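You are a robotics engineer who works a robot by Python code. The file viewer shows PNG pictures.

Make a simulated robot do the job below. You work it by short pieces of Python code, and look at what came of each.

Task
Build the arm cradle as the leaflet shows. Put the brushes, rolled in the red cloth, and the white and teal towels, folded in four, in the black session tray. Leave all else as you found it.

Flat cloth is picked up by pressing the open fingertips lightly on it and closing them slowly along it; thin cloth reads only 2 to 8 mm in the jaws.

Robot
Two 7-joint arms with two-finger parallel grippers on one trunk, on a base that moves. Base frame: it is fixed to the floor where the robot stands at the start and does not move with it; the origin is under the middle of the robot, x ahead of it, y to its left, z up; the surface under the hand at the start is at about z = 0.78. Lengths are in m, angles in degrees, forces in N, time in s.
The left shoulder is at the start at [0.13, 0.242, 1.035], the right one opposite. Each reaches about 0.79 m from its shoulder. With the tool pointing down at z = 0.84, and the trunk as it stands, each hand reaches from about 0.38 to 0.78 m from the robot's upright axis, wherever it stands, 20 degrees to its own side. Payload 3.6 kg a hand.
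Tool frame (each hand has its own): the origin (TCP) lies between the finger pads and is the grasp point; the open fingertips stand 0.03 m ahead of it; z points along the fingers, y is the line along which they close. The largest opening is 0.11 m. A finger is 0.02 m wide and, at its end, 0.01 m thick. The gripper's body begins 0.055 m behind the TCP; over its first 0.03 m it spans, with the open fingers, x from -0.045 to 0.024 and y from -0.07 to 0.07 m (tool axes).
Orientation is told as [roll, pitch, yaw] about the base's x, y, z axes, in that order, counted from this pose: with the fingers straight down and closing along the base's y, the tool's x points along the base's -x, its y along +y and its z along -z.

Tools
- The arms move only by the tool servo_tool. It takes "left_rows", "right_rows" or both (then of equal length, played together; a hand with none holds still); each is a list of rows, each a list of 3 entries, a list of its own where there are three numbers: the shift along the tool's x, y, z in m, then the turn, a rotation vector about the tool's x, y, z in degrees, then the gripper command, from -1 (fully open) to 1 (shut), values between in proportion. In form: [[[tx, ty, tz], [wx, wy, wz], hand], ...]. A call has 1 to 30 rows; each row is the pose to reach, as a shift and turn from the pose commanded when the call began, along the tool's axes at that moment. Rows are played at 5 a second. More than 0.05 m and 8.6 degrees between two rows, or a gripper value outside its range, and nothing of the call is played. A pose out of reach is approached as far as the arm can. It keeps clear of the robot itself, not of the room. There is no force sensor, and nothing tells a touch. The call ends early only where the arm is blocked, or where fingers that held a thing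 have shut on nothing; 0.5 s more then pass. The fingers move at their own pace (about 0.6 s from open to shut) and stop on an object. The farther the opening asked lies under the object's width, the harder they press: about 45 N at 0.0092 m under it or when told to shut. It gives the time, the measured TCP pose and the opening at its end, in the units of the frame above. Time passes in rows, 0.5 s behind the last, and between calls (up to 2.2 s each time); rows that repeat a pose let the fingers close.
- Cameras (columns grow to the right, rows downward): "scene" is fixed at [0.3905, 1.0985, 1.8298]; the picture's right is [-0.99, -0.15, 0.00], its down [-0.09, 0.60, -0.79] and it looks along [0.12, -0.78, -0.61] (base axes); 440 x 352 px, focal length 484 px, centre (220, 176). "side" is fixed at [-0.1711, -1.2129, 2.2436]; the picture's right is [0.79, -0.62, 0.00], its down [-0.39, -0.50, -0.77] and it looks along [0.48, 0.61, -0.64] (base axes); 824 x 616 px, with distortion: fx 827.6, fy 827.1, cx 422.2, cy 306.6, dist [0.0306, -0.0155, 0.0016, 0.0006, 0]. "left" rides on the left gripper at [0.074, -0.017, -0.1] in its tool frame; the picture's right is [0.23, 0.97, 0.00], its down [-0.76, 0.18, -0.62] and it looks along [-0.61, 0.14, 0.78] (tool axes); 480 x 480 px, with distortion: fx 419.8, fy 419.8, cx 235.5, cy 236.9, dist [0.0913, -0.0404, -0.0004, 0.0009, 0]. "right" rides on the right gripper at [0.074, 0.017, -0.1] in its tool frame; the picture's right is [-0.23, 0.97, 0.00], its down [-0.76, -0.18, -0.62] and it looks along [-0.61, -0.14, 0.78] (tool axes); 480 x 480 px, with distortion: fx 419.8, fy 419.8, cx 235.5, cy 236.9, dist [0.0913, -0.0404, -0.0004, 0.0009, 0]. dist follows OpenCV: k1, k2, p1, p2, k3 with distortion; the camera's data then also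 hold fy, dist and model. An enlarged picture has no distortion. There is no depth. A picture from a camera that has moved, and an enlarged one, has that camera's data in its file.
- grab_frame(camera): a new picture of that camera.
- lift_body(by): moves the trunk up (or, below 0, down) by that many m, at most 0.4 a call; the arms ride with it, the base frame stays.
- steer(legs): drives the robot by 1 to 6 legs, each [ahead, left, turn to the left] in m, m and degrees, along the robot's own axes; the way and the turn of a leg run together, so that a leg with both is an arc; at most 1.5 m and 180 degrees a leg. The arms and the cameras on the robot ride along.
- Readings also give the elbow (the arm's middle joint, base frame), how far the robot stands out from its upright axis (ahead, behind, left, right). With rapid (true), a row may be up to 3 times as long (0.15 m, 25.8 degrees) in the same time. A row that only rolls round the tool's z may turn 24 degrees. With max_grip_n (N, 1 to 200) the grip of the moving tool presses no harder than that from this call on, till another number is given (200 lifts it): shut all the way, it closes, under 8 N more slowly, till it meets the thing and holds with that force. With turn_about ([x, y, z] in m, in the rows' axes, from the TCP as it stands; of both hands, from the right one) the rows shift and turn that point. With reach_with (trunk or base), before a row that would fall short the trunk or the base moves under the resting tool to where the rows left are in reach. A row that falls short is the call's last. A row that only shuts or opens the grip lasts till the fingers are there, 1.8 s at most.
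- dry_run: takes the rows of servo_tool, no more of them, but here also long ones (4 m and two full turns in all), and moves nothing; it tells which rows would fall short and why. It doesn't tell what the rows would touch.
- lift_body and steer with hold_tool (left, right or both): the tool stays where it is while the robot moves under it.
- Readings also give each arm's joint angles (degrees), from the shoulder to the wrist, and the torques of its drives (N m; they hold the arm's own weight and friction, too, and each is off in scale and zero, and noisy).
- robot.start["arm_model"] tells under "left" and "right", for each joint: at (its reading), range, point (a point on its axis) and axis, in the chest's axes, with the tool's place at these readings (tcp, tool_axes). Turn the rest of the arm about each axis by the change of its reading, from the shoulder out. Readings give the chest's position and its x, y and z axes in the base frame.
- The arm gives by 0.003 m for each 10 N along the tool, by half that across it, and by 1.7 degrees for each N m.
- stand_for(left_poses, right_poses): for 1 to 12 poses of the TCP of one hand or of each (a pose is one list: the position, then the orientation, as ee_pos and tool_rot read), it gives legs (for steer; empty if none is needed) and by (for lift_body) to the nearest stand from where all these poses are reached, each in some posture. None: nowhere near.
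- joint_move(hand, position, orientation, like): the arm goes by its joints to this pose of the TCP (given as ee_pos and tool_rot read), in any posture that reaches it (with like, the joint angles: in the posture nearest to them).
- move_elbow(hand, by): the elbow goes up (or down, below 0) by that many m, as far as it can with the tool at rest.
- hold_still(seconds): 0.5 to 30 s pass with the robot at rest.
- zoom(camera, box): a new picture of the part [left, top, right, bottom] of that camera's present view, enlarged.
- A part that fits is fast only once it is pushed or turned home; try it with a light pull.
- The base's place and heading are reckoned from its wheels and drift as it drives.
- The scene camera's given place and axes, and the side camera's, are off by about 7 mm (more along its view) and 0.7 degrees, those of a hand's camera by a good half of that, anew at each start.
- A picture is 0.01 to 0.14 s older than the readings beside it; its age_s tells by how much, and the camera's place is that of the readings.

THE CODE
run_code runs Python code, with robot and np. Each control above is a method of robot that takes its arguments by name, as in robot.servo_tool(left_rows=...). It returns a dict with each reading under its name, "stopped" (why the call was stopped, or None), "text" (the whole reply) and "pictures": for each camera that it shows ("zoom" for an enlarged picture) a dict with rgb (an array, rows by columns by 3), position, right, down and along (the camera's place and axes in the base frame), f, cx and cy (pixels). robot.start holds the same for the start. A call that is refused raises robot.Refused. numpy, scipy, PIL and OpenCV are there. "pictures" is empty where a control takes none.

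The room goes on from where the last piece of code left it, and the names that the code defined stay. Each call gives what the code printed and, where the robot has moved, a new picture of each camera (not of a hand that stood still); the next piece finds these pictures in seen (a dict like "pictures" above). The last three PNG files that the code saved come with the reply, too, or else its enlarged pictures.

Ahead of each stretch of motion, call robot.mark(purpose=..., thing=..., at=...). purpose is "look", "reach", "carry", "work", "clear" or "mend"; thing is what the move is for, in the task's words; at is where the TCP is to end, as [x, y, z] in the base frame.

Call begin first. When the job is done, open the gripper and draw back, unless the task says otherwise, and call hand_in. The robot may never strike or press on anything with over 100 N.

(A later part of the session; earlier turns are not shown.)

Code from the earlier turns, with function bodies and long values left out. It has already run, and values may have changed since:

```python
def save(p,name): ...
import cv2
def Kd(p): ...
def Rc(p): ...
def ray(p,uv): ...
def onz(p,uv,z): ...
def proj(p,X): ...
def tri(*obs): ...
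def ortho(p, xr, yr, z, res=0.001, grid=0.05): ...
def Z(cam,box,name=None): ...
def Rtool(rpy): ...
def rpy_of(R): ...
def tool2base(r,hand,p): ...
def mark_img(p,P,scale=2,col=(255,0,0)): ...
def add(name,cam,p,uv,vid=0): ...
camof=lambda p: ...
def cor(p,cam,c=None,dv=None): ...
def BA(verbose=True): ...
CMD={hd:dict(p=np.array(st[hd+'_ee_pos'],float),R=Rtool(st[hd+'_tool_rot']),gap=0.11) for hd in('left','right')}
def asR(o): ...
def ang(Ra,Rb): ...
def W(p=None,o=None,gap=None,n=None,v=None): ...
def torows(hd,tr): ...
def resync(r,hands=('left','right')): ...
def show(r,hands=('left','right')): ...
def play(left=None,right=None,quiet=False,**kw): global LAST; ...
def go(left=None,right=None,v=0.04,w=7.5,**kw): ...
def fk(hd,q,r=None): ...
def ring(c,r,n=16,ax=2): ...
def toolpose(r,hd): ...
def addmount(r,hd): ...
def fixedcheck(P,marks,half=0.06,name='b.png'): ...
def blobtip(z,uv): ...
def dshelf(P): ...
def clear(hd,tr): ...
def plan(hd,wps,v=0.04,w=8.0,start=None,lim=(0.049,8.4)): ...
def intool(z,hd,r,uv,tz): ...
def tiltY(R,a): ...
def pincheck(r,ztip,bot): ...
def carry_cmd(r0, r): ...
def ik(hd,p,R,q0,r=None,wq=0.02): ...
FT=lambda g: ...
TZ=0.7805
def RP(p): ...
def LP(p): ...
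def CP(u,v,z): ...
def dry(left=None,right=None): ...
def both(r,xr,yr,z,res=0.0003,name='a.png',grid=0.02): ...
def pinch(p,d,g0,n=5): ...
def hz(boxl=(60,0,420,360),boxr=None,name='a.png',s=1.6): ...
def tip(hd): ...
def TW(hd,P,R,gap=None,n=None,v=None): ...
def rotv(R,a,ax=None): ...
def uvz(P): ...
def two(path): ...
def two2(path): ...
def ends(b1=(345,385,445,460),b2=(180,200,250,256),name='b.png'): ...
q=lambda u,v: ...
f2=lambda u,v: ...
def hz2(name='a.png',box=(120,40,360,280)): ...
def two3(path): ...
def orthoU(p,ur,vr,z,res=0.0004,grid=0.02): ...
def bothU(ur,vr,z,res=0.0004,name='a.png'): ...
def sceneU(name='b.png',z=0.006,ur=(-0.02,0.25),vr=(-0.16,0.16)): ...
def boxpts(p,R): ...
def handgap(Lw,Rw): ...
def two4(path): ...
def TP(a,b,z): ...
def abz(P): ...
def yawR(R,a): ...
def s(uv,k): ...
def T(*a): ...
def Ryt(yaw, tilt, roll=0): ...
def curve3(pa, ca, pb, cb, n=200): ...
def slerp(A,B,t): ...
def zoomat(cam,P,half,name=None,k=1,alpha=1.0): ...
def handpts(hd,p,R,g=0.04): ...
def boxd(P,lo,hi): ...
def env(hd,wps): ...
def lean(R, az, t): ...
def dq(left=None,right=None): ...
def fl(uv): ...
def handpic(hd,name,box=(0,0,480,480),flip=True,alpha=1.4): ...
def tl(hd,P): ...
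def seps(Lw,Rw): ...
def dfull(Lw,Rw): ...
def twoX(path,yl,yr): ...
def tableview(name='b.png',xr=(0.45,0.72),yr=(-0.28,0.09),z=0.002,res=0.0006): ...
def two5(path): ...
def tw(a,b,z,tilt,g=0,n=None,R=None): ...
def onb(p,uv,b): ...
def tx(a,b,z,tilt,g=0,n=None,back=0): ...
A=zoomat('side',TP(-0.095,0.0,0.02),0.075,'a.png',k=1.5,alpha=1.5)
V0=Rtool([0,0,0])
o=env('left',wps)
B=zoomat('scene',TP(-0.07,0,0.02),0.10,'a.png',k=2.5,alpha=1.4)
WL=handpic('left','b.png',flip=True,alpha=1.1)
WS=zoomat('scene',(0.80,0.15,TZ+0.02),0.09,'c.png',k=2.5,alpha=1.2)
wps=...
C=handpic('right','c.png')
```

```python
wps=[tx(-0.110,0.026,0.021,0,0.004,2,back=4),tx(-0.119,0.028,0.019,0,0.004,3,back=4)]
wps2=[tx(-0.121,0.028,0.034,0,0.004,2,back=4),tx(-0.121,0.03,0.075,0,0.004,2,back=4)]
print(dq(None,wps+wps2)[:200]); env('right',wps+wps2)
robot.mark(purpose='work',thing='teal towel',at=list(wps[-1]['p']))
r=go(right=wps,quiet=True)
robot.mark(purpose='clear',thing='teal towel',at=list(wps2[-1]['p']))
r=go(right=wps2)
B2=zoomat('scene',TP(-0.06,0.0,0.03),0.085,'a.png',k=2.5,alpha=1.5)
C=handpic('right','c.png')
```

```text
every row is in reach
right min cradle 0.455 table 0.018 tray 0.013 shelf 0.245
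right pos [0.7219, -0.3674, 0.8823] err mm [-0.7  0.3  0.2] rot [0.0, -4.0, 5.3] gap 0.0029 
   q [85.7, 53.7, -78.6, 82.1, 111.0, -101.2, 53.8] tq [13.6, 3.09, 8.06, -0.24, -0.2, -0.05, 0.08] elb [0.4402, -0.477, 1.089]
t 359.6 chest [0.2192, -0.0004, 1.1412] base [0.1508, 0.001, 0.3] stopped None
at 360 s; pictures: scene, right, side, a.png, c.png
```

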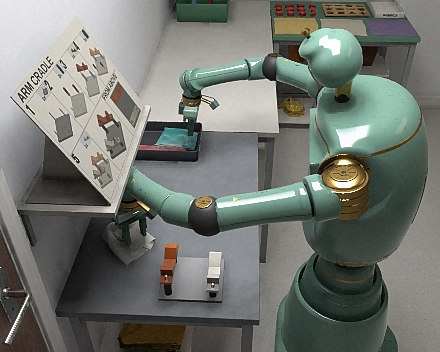

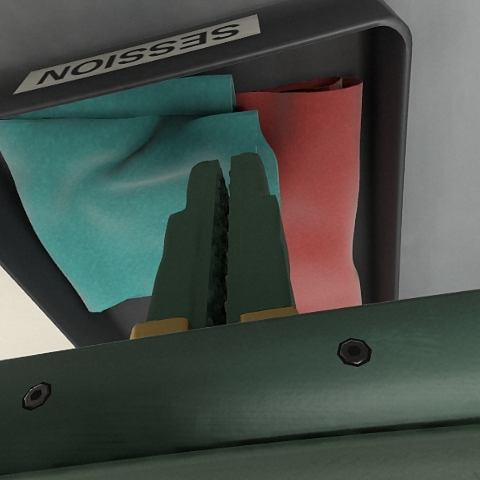

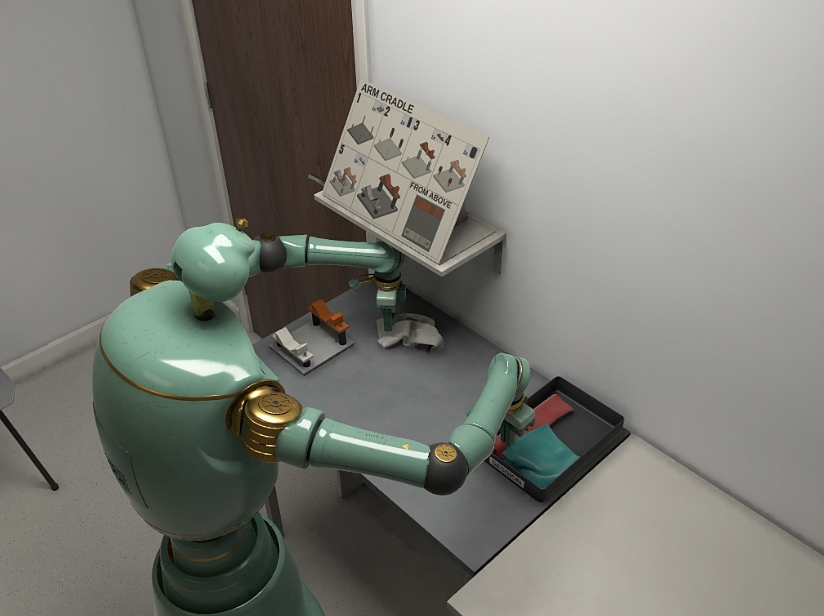

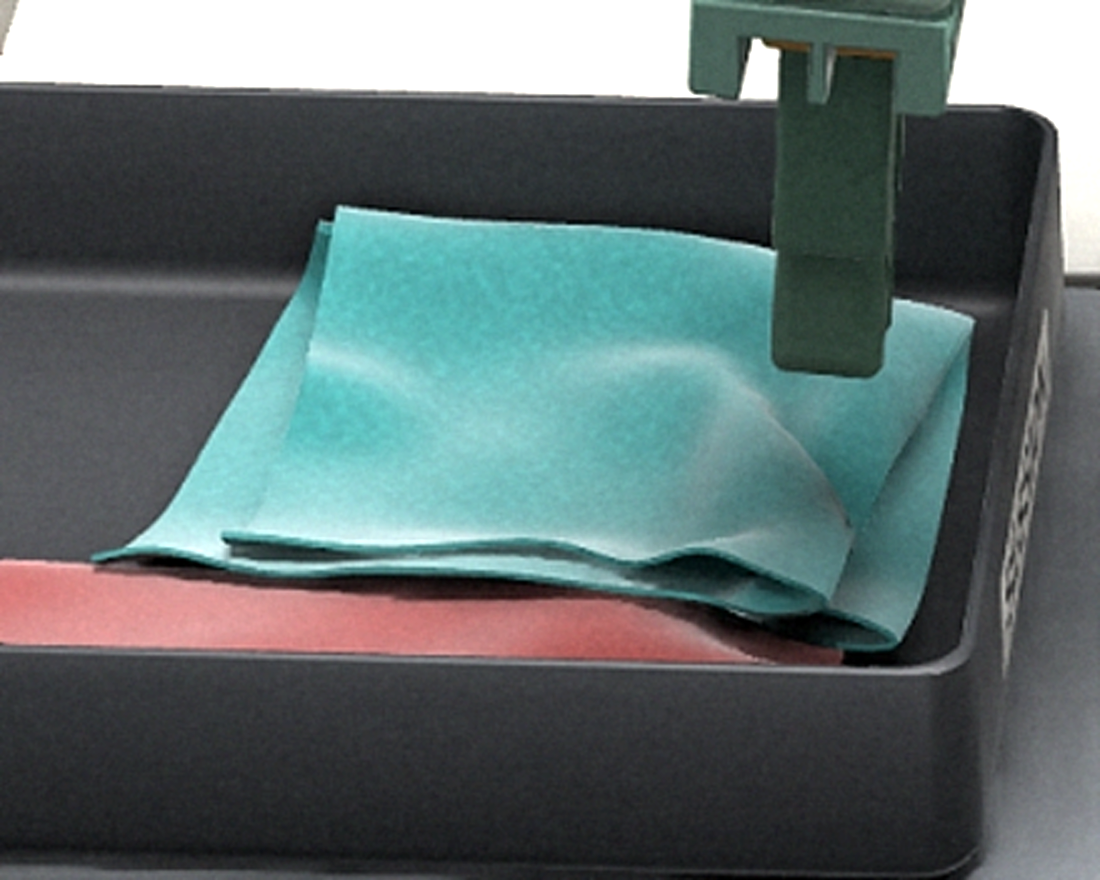

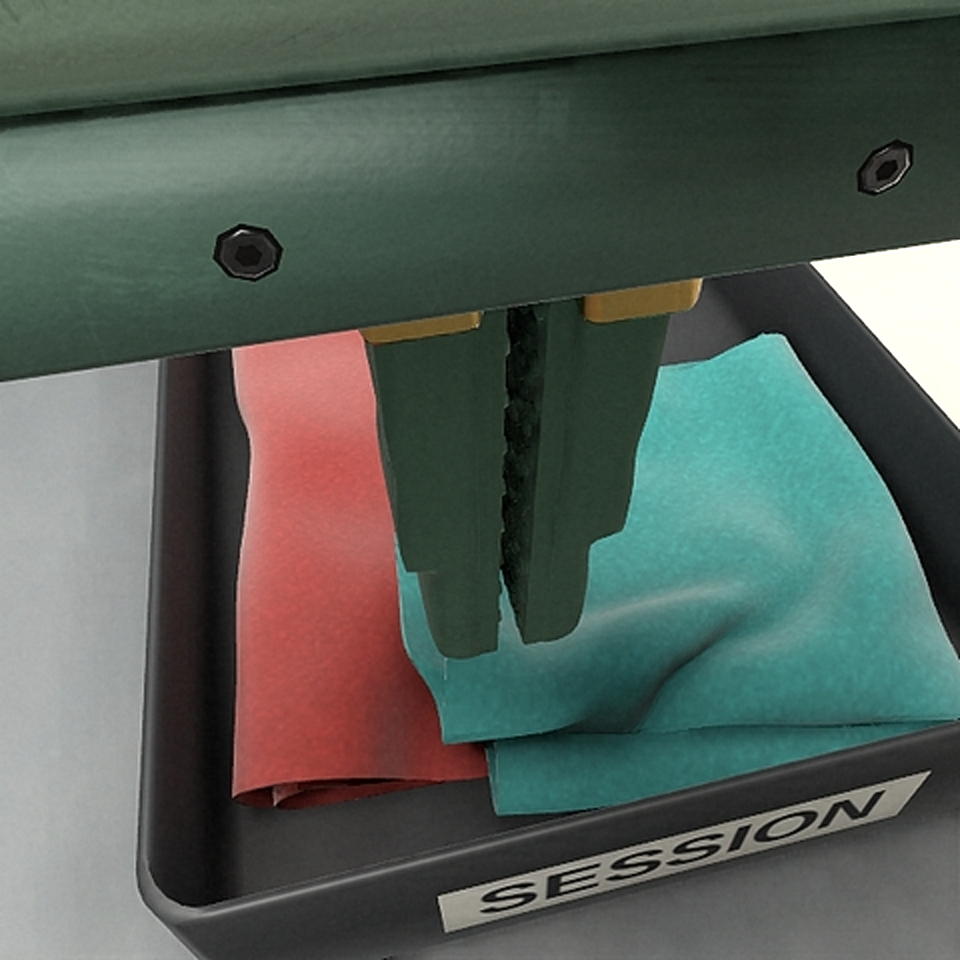

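```python
for nm,ul,us in [('C1',(382,698),(567,604)),('P3',(765,771),(887,397)),('P4',(580,853),(815,560)),('P2',(158,806),(485,783))]:
    P,e=tri((WL,fl(ul)),(WS,s(us,2.5)));print(nm,(P-[0,0,TZ]).round(4),e,tl('left',P))
WS0=zoomat('scene',(0.81,0.125,TZ+0.015),0.115)
# raised edge
cv=curve3(WL,[fl(u) for u in [(384,680),(387,640),(391,590),(400,540),(415,485),(449,401)]],WS0,[s(u,2.5) for u in [(565,628),(530,565),(500,515),(470,462),(435,408)]])
for P,e in cv: print((P-[0,0,TZ]).round(4),round(e,4),tl('left',P))
cv=curve3(WL,[fl(u) for u in [(430,712),(480,726),(530,737),(620,752)]],WS,[s(u,2.5) for u in [(567,604),(640,560),(700,520),(770,470),(887,397)]])
for P,e in cv: print('edge2',(P-[0,0,TZ]).round(4),round(e,4),tl('left',P))
print(tip('left'))
WL2=handpic('left','b.png',box=(180,60,380,260),flip=True,alpha=1.5)
WD=zoomat('side',(0.79,0.15,TZ+0.02),0.07,'c.png',k=1.5,alpha=1.5)
```

```text
C1 [0.796  0.1728 0.0012] [0.0015, 0.0015] [0.0072 0.0215 0.0448]
P3 [0.7434 0.1118 0.0064] [0.0002, 0.0002] [ 0.0055 -0.059   0.0396]
P4 [ 0.7494  0.151  -0.0024] [0.0005, 0.0005] [ 0.0273 -0.0259  0.0484]
P2 [0.7972 0.2223 0.0016] [0.0008, 0.0008] [0.0394 0.0591 0.0444]
[0.798  0.1712 0.0082] 0.0 [0.0046 0.0216 0.0378]
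[0.8028 0.1675 0.0148] 0.0 [-0.0014  0.0221  0.0312]
[0.8091 0.1629 0.0224] 0.0 [-0.0091  0.0228  0.0236]
[0.8156 0.1571 0.0287] 0.0 [-0.0179  0.023   0.0173]
[0.8234 0.1494 0.0341] 0.0 [-0.0288  0.0224  0.0119]
[0.8374 0.1341 0.037 ] 0.0016 [-0.0495  0.0205  0.009 ]
edge2 [ 0.7911  0.1643 -0.0025] 0.0 [0.0051 0.0119 0.0485]
edge2 [7.820e-01 1.566e-01 3.000e-04] 0.0 [0.0068 0.     0.0457]
edge2 [0.7736 0.149  0.0032] 0.0 [ 0.0079 -0.0112  0.0428]
edge2 [0.7609 0.1354 0.0069] 0.0001 [ 0.0083 -0.0298  0.0391]
[0.787  0.152  0.8265]
at 360 s; pictures: b.png, c.png
```

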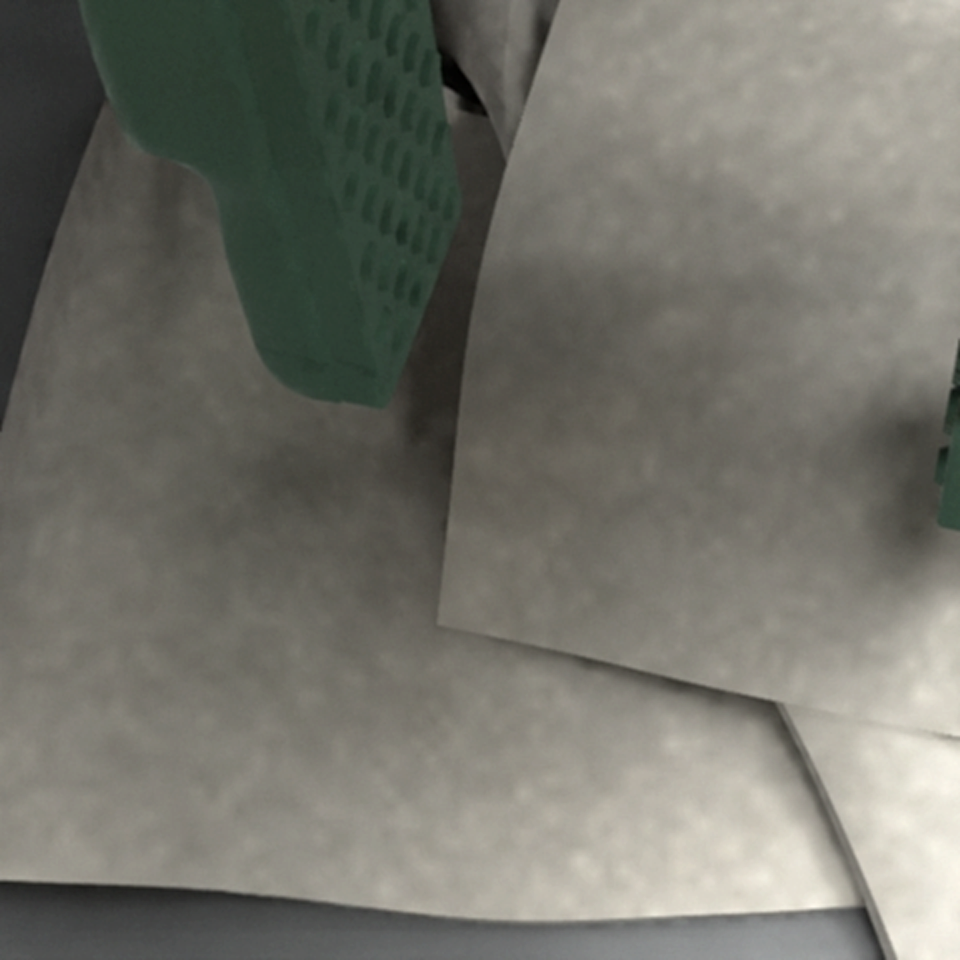

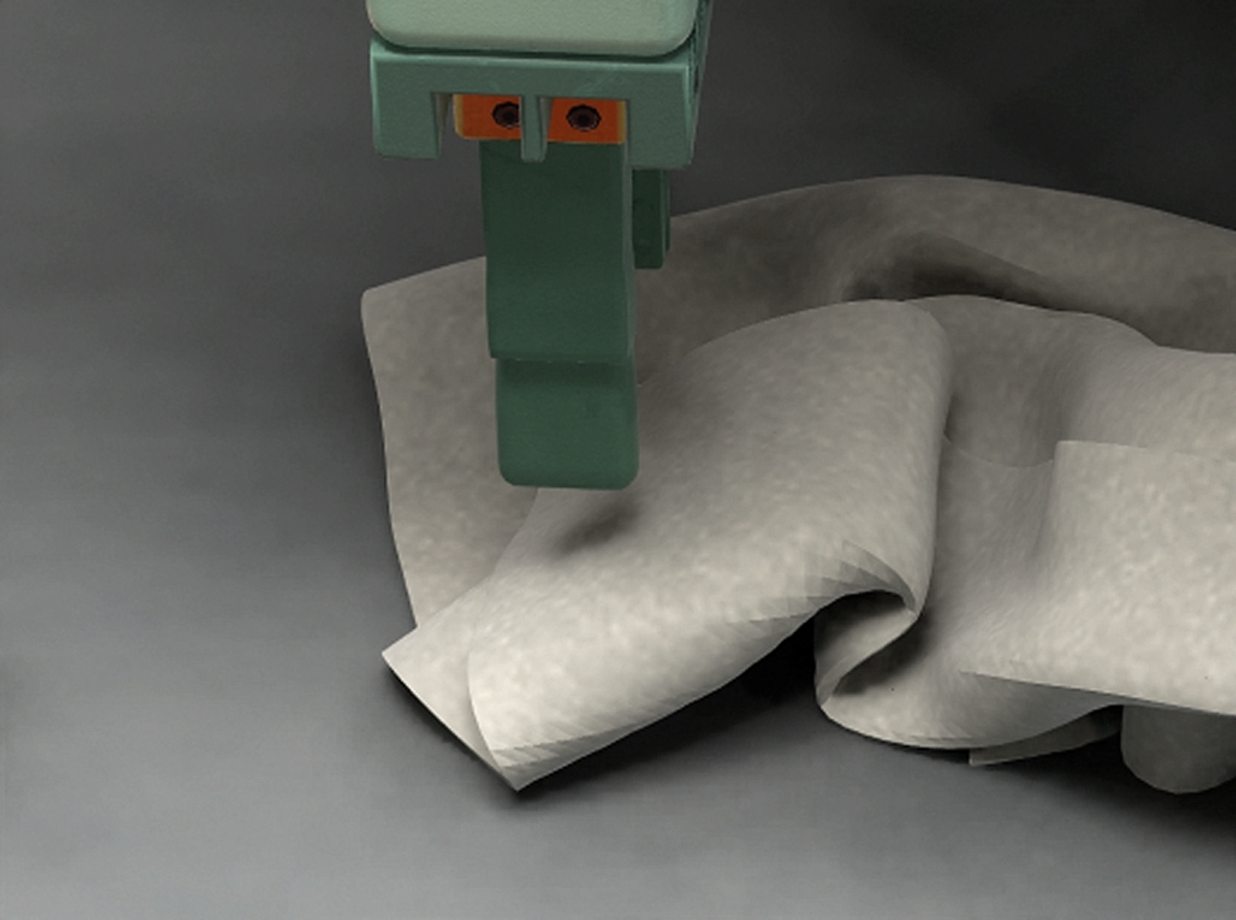

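```python
for yaw,tilt in [(-90,35),(-90,28),(-82,32),(-100,30)]:
    Rg=Ryt(yaw,tilt);Pg=np.array([0.803,0.155,TZ+0.011])
    wps=[TW('left',Pg-0.045*Rg[:,2],Rg,0.04),TW('left',Pg,Rg,0.04)]
    print(yaw,tilt,dq(wps)[:200]);o=env('left',wps)
WS=zoomat('scene',(0.82,0.16,TZ+0.015),0.05,'a.png',k=2.5,alpha=1.8)
```

```text
-90 35 every row is in reach
left min cradle 0.035 table 0.005 tray 0.379 shelf 0.038
-90 28 every row is in reach
left min cradle 0.038 table 0.006 tray 0.379 shelf 0.036
-82 32 every row is in reach
left min cradle 0.027 table 0.006 tray 0.379 shelf 0.038
-100 30 every row is in reach
left min cradle 0.042 table 0.006 tray 0.377 shelf 0.037
at 360 s; pictures: scene, side, a.png
```

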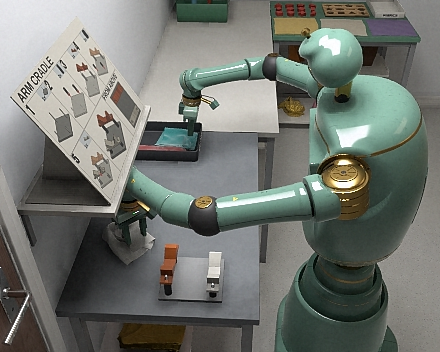

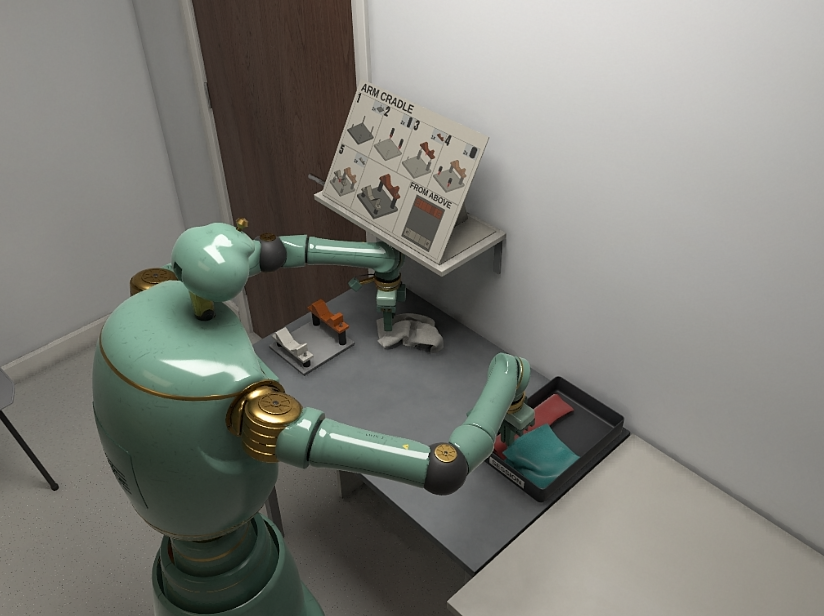

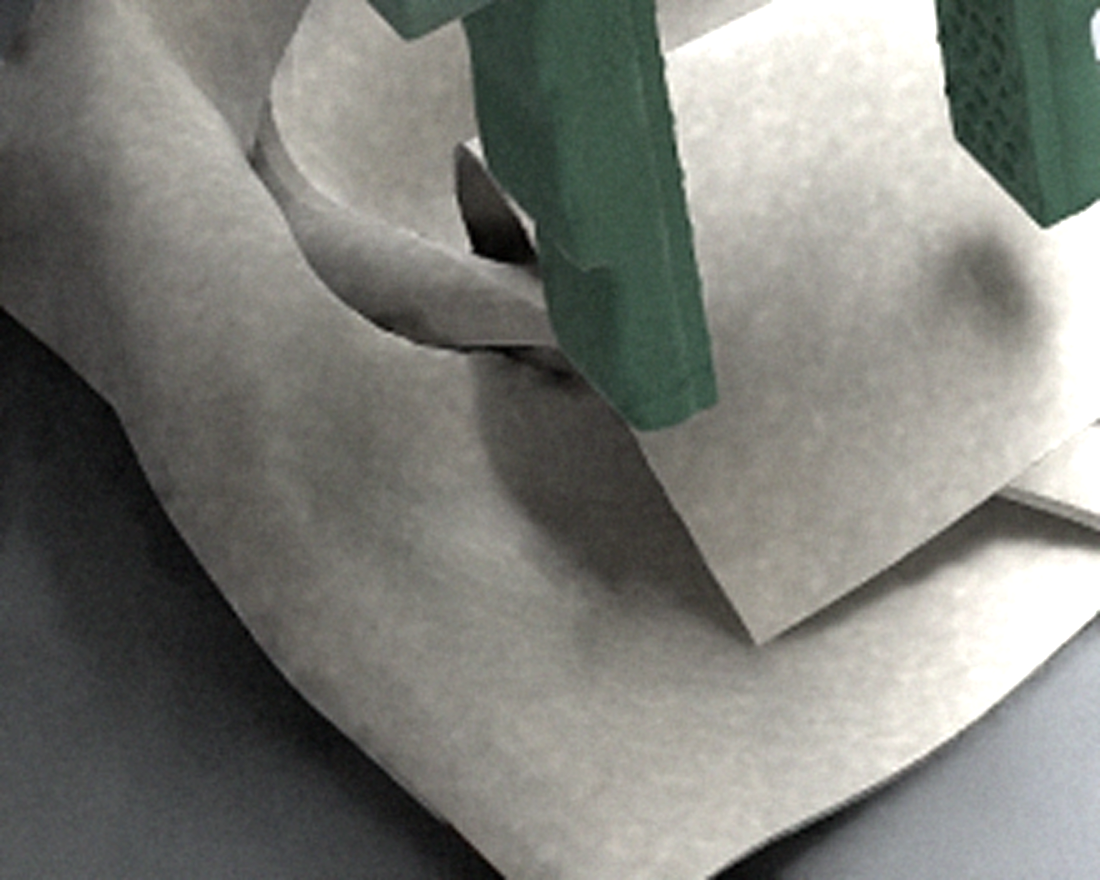

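```python
for yaw,tilt in [(-100,36),(-105,33),(-110,30),(-110,36),(-118,30)]:
    Rg=Ryt(yaw,tilt);Pg=np.array([0.800,0.156,TZ+0.012])
    wps=[TW('left',Pg-0.045*Rg[:,2],Rg,0.035),TW('left',Pg,Rg,0.035)]
    wr=Pg-0.22*Rg[:,2]
    print(yaw,tilt,np.linalg.norm(wr-[0.24,0.242,1.135]).round(3),dq(wps)[:160]);o=env('left',wps)
```

```text
-100 36 0.607 left hand would fall short: row 2 (row 2: the arm is stretched; short by 0.035 m and 0.0 degrees; the last pose is in reach with the trunk moved by -0.1 m; with
left min cradle 0.040 table 0.006 tray 0.379 shelf 0.038
-105 33 0.612 left hand would fall short: row 1, 2 (row 1: the arm is stretched; short by 0.004 m and 5.0 degrees; the last pose is in reach with the trunk moved by -0.1 m; w
left min cradle 0.042 table 0.007 tray 0.378 shelf 0.037
-110 30 0.617 left hand would fall short: row 1, 2 (row 1: the arm is stretched; short by 0.007 m and 8.0 degrees; the last pose is in reach with the trunk moved by -0.1 m; w
left min cradle 0.043 table 0.007 tray 0.376 shelf 0.037
-110 36 0.627 left hand would fall short: row 1, 2 (row 1: the arm is stretched; short by 0.011 m and 14.0 degrees; the last pose is in reach with the trunk moved by -0.15 m;
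left min cradle 0.045 table 0.006 tray 0.378 shelf 0.038
-118 30 0.63 left hand would fall short: row 1, 2 (row 1: the arm is stretched; short by 0.012 m and 19.0 degrees; the last pose is in reach with the trunk moved by -0.15 m;
left min cradle 0.047 table 0.007 tray 0.376 shelf 0.037
at 360 s; pictures: scene, side
```

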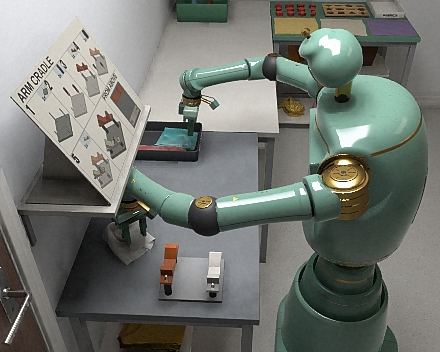

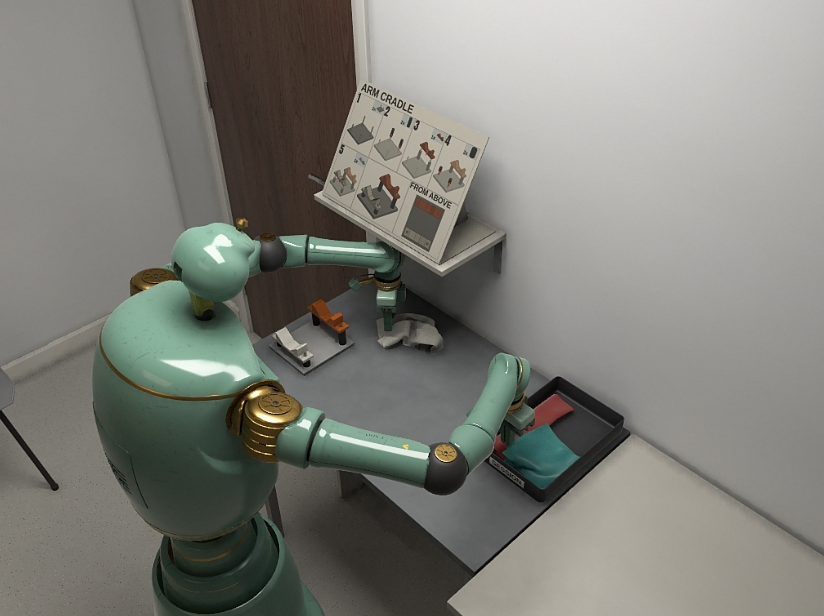

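```python
RG=Ryt(-93,32);Pg=np.array([0.801,0.156,TZ+0.012])
wps=[TW('left',[0.793,0.172,TZ+0.05],slerp(CMD['left']['R'],RG,0.45),0.04,4),TW('left',Pg-0.036*RG[:,2],RG,0.038,4)]
print(dq(wps+[TW('left',Pg,RG,0.038)])[:160]);o=env('left',wps)
robot.mark(purpose='reach',thing='white towel',at=list(wps[-1]['p']))
r=go(left=wps)
WL=handpic('left','b.png',box=(120,40,380,300),flip=True,alpha=1.4)
WS=zoomat('scene',(0.81,0.16,TZ+0.02),0.06,'a.png',k=2.5,alpha=1.5)
WD=zoomat('side',(0.79,0.15,TZ+0.02),0.07,'c.png',k=1.5,alpha=1.5)
```

```text
every row is in reach
left min cradle 0.036 table 0.037 tray 0.380 shelf 0.034
left pos [0.802, 0.1898, 0.85] err mm [ 0.2 -0.1  0. ] rot [0.1, -31.9, -93.3] gap 0.0377 
   q [79.9, 21.9, -63.0, 39.7, 124.7, -97.5, -53.1] tq [16.73, 1.51, 5.06, 1.63, 0.56, 0.27, 0.14] elb [0.5222, 0.3341, 1.043]
t 361.6 chest [0.2194, -0.0004, 1.1412] base [0.1508, 0.001, 0.3] stopped None
at 362 s; pictures: scene, left, side, b.png, a.png, c.png
```

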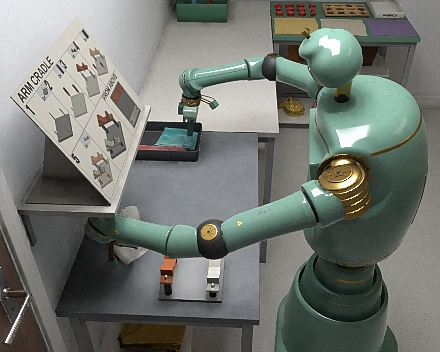

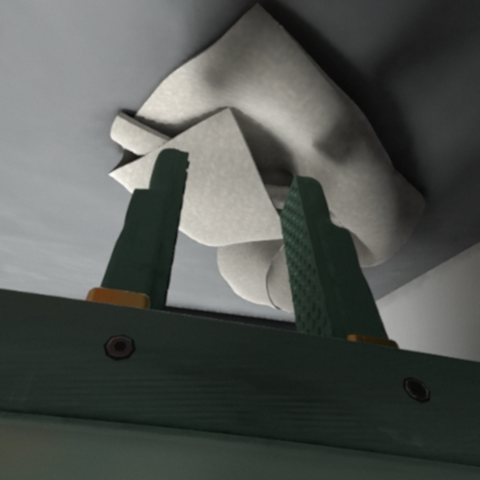

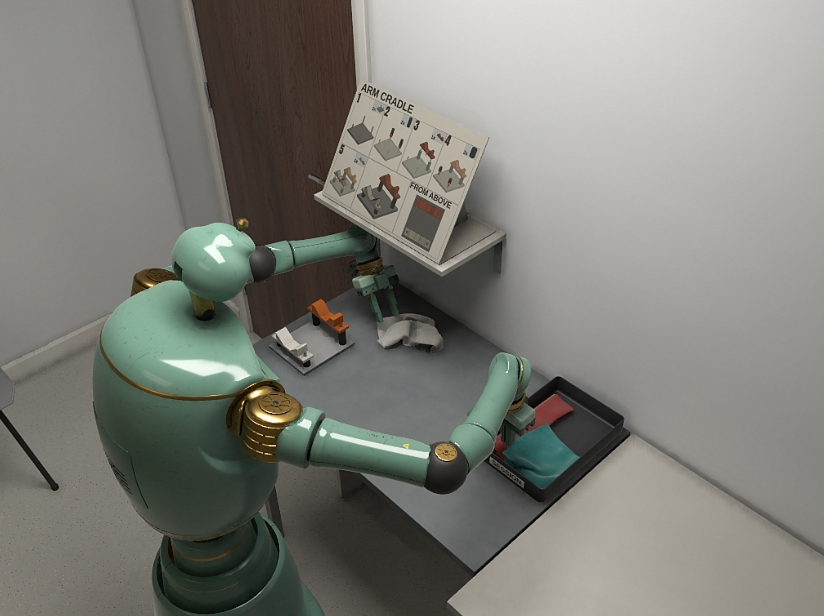

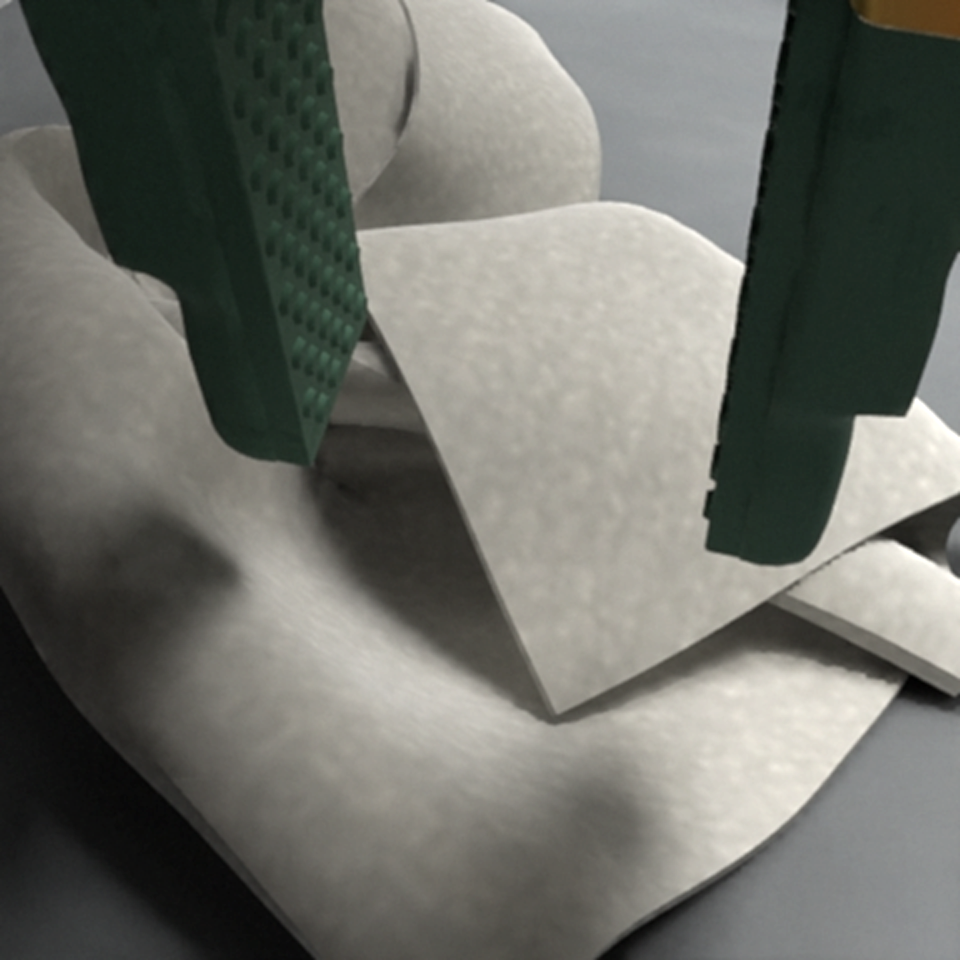

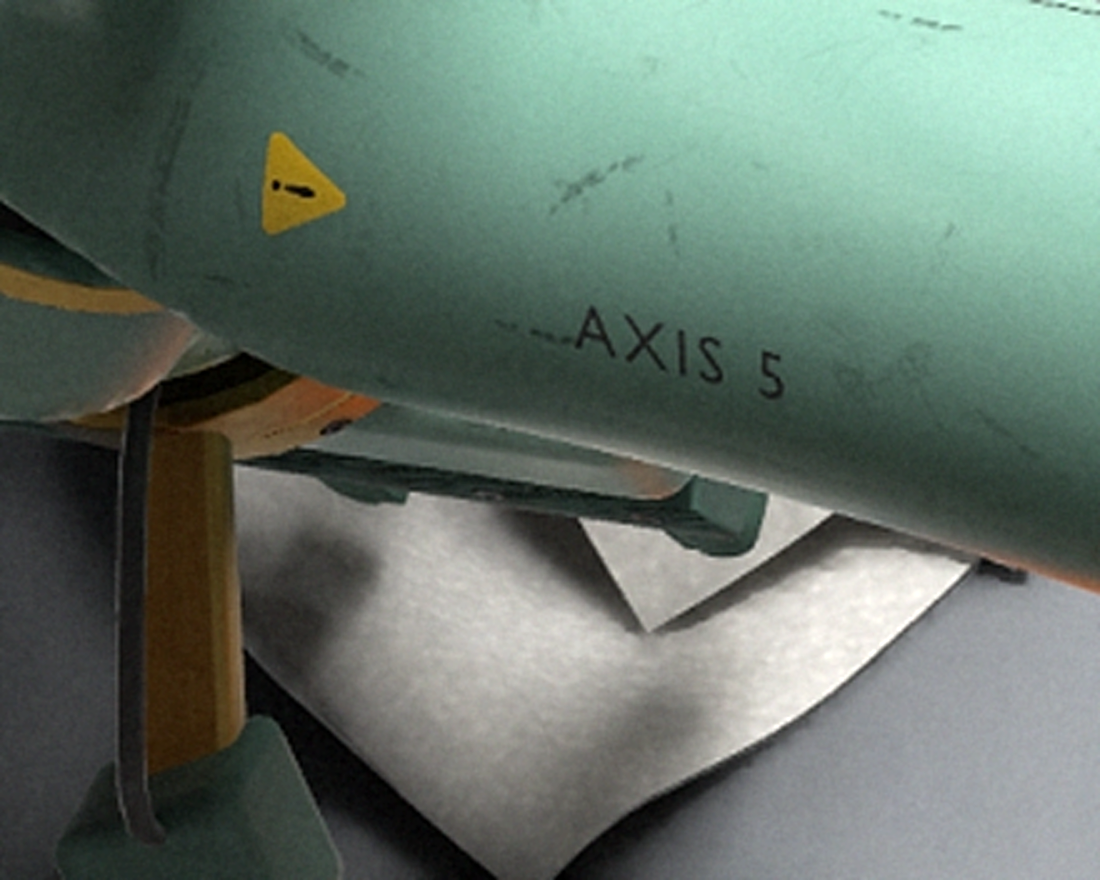

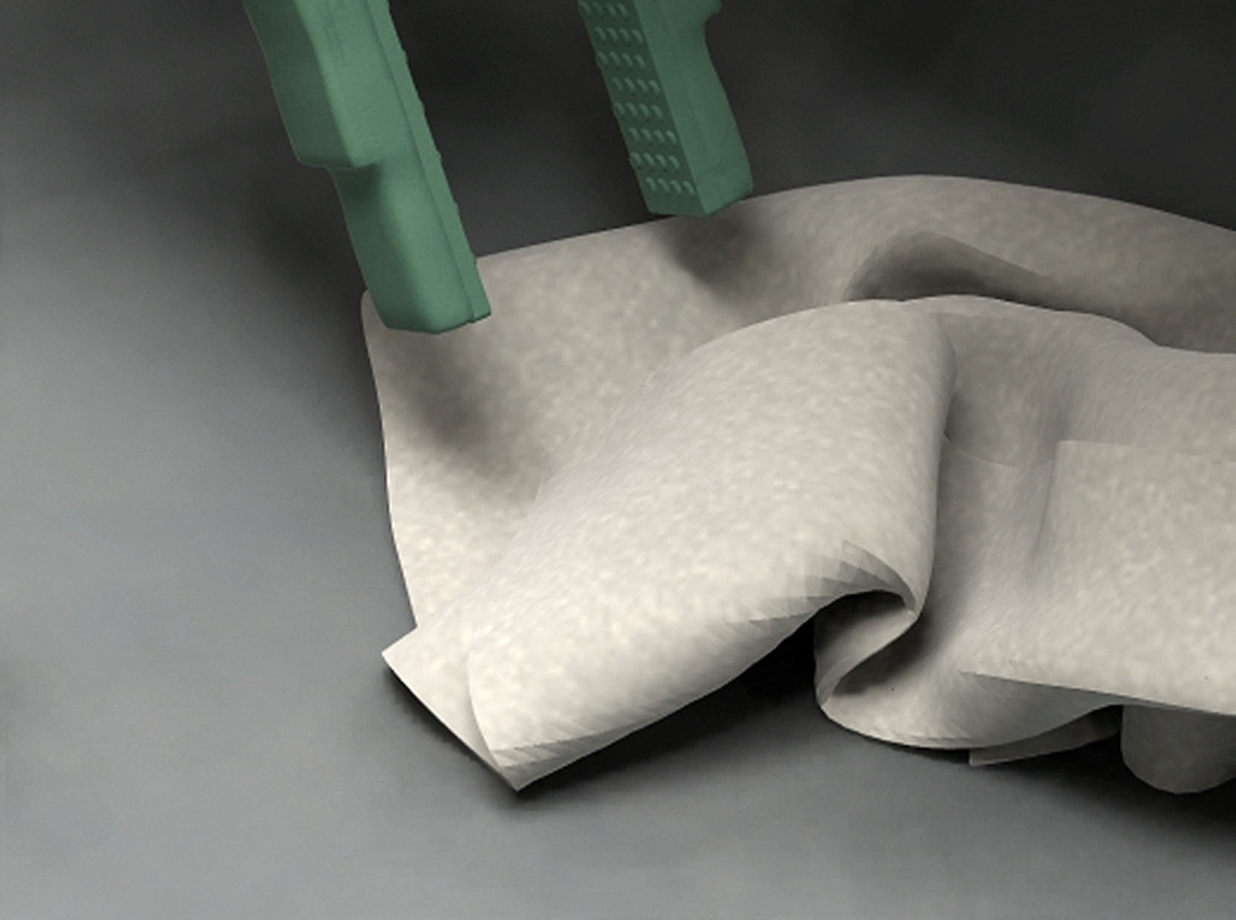

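```python
for nm,obs in [('C1 hand+scene',[(WL,fl((557,712))),(WS,s((648,633),2.5))]),('C1 2hands',[(WL,fl((557,712))),(WL2,fl((439,625)))]),('C1 all',[(WL,fl((557,712))),(WL2,fl((439,625))),(WS,s((648,633),2.5))]),
  ('shadow B',[(WL,fl((170,560))),(WD,s((712,250),1.5))]),('shadow A',[(WL,fl((600,810))),(WD,s((450,410),1.5))]),('shadow B sc',[(WL,fl((240,575))),(WS,s((378,570),2.5))])]:
    P,e=tri(*obs);print(nm,(P-[0,0,TZ]).round(4),e,tl('left',P))
# project the final finger tips into the hand picture
def fingerlines(P,R,g):
    L=[]
    for sg in(-1,1):
        c=[P+R@np.array([x,sg*g/2,z]) for x,z in[(-.01,-.03),(-.01,0),(.01,0),(.01,-.03)]];L.append(np.array(c))
    return L
im=cv2.convertScaleAbs(cv2.resize(WL['rgb'],None,fx=2,fy=2,interpolation=cv2.INTER_CUBIC),alpha=1.4).copy()
for L in fingerlines(Pg,RG,0.036): cv2.polylines(im,[np.int32(proj(WL,L)*2)],False,(255,0,0),2)
for L in fingerlines(tip('left'),RG,0.038): cv2.polylines(im,[np.int32(proj(WL,L)*2)],False,(0,0,255),1)
save(im[::-1,::-1].copy(),'a.png')
```

```text
C1 hand+scene [0.7936 0.1787 0.0097] [0.0026, 0.0026] [ 0.0201 -0.0086  0.0262]
C1 2hands [0.7947 0.1737 0.0081] [0.0007, 0.0007] [ 0.0168 -0.0072  0.0301]
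C1 all [0.7946 0.1743 0.0059] [0.0026, 0.0006, 0.003] [ 0.0184 -0.0073  0.0317]
shadow B [0.8335 0.1822 0.023 ] [0.0025, 0.0025] [0.0178 0.0311 0.0119]
shadow A [0.7874 0.1895 0.0092] [0.002, 0.002] [ 0.0292 -0.0153  0.021 ]
shadow B sc [0.8227 0.1963 0.0334] [0.0015, 0.0015] [ 0.0237  0.0196 -0.0041]
at 362 s; pictures: a.png
```

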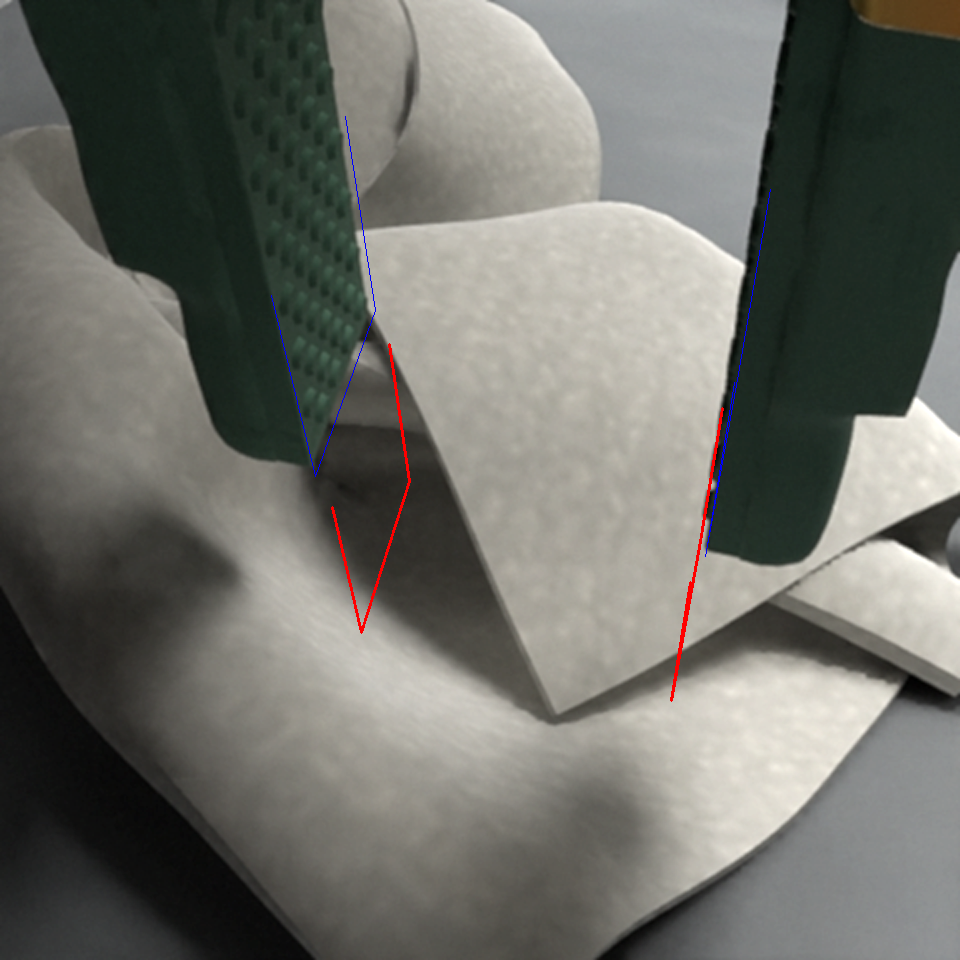

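```python
wps=[TW('left',[0.8005,0.164,TZ+0.025],RG,0.034,2),TW('left',[0.7995,0.157,TZ+0.0145],RG,0.034,2)]
print(dq(wps)[:160]);o=env('left',wps)
robot.mark(purpose='reach',thing='white towel',at=list(wps[-1]['p']))
r=go(left=wps)
WL=handpic('left','b.png',box=(120,40,380,300),flip=True,alpha=1.6)
WD=zoomat('side',(0.80,0.16,TZ+0.02),0.05,'c.png',k=1.5,alpha=1.5)
```

```text
every row is in reach
left min cradle 0.036 table 0.009 tray 0.429 shelf 0.067
left pos [0.7993, 0.1717, 0.8218] err mm [-0.  -0.2 -0.1] rot [0.0, -31.9, -93.1] gap 0.0348 
   q [77.7, 19.0, -62.9, 37.1, 122.0, -93.8, -55.7] tq [17.43, 0.7, 5.13, 1.92, 0.5, 0.24, 0.1] elb [0.5219, 0.3179, 1.03]
t 362.8 chest [0.2193, -0.0003, 1.1412] base [0.1508, 0.001, 0.3] stopped None
at 363 s; pictures: scene, left, side, b.png, c.png
```

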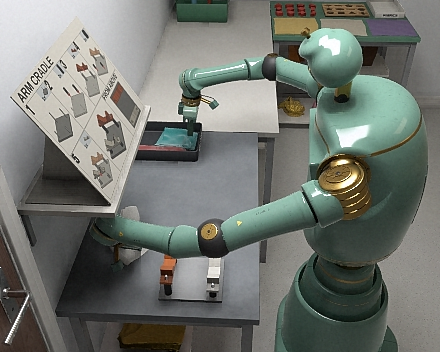

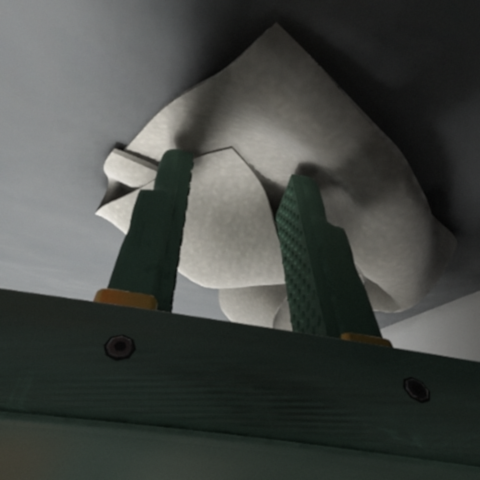

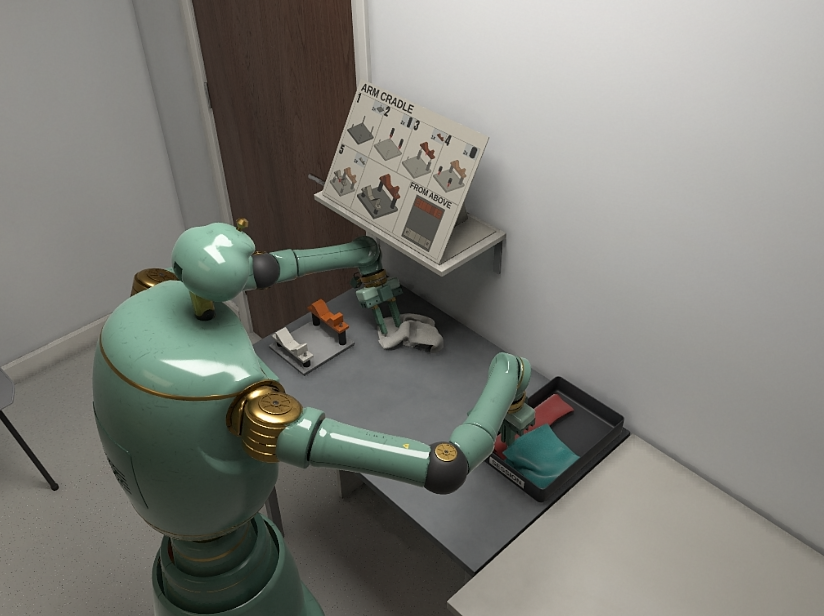

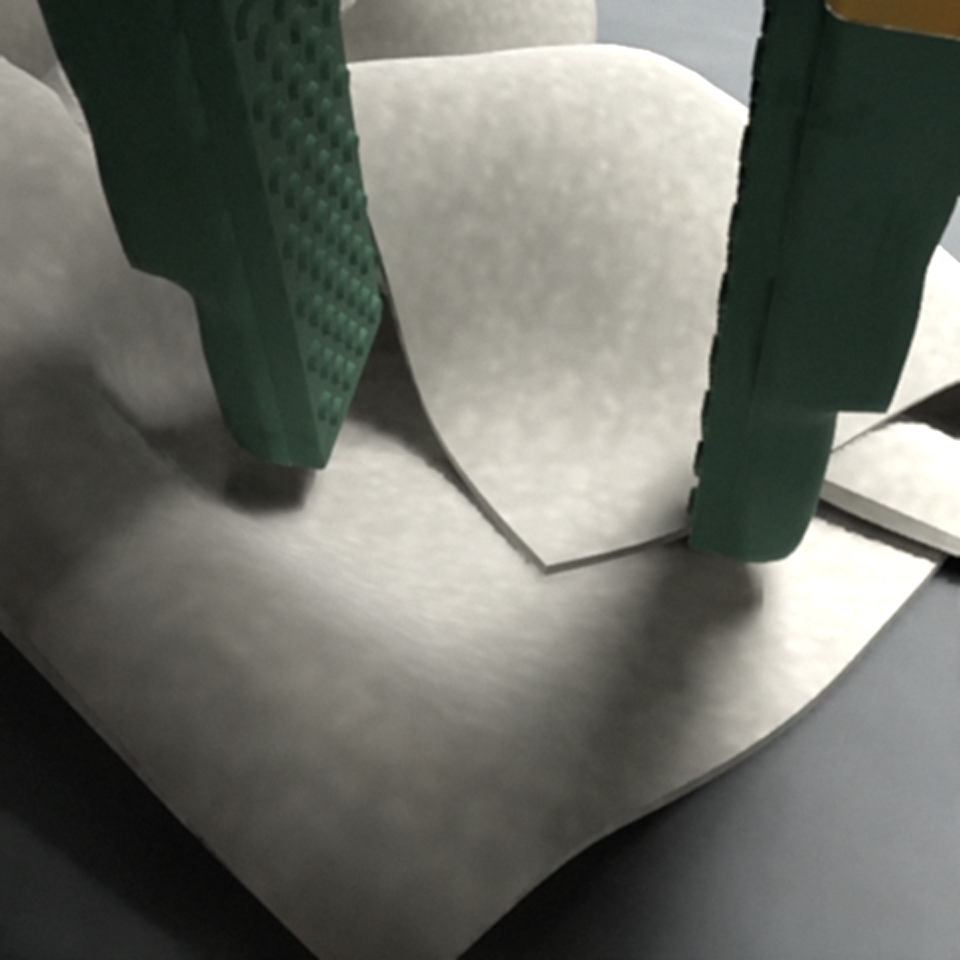

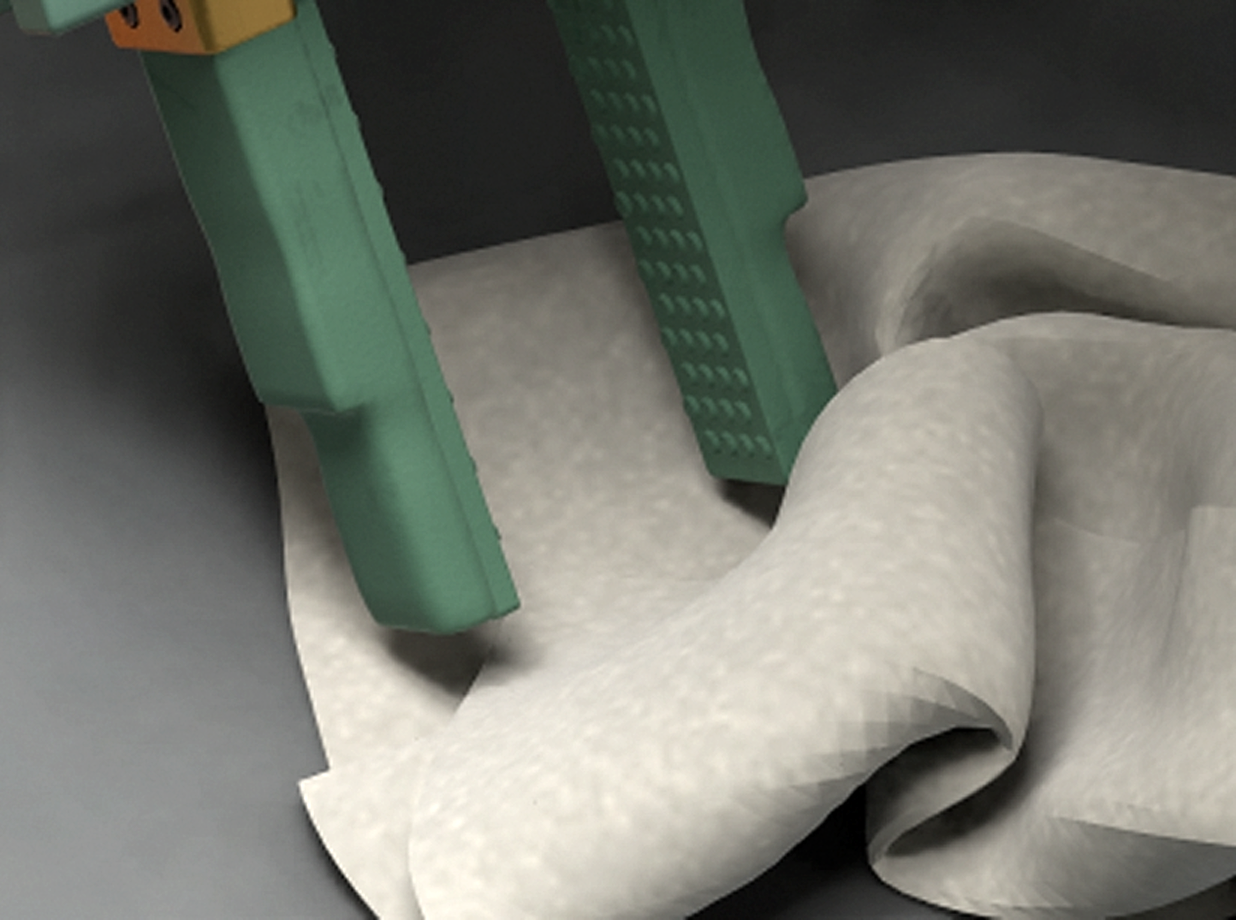

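```python
cv=curve3(WL,[fl(u) for u in [(548,570),(510,530),(470,480),(435,425),(410,365),(392,300),(378,245)]],WD,[s(u,1.5) for u in [(520,590),(600,578),(715,580),(775,530),(800,440),(850,375),(910,343),(970,335)]])
for P,e in cv: print((P-[0,0,TZ]).round(4),round(e,4),tl('left',P))
im=cv2.convertScaleAbs(cv2.resize(WD['rgb'],None,fx=1.5,fy=1.5,interpolation=cv2.INTER_CUBIC),alpha=1.5).copy()
for L in fingerlines(tip('left'),RG,0.0348): cv2.polylines(im,[np.int32(proj(WD,L)*1.5)],False,(0,0,255),1)
for P,e in cv: cv2.circle(im,tuple(np.int32(proj(WD,np.array([P]))[0]*1.5)),3,(255,0,0),-1)
save(im,'a.png')
```

```text
[0.7951 0.1642 0.0027] 0.0001 [ 0.0121 -0.0048  0.0063]
[0.7997 0.1598 0.0037] 0.0 [0.0081 0.0001 0.0077]
[0.805  0.1536 0.0048] 0.0 [0.0025 0.0057 0.0098]
[0.8098 0.1501 0.0085] 0.0 [-0.0023  0.0107  0.0084]
[0.8134 0.1483 0.014 ] 0.0 [-0.0065  0.0143  0.0046]
[0.8159 0.1484 0.0211] 0.0 [-0.0101  0.0169 -0.0015]
[0.8181 0.1471 0.0263] 0.0001 [-0.0138  0.0191 -0.0053]
at 363 s; pictures: a.png
```

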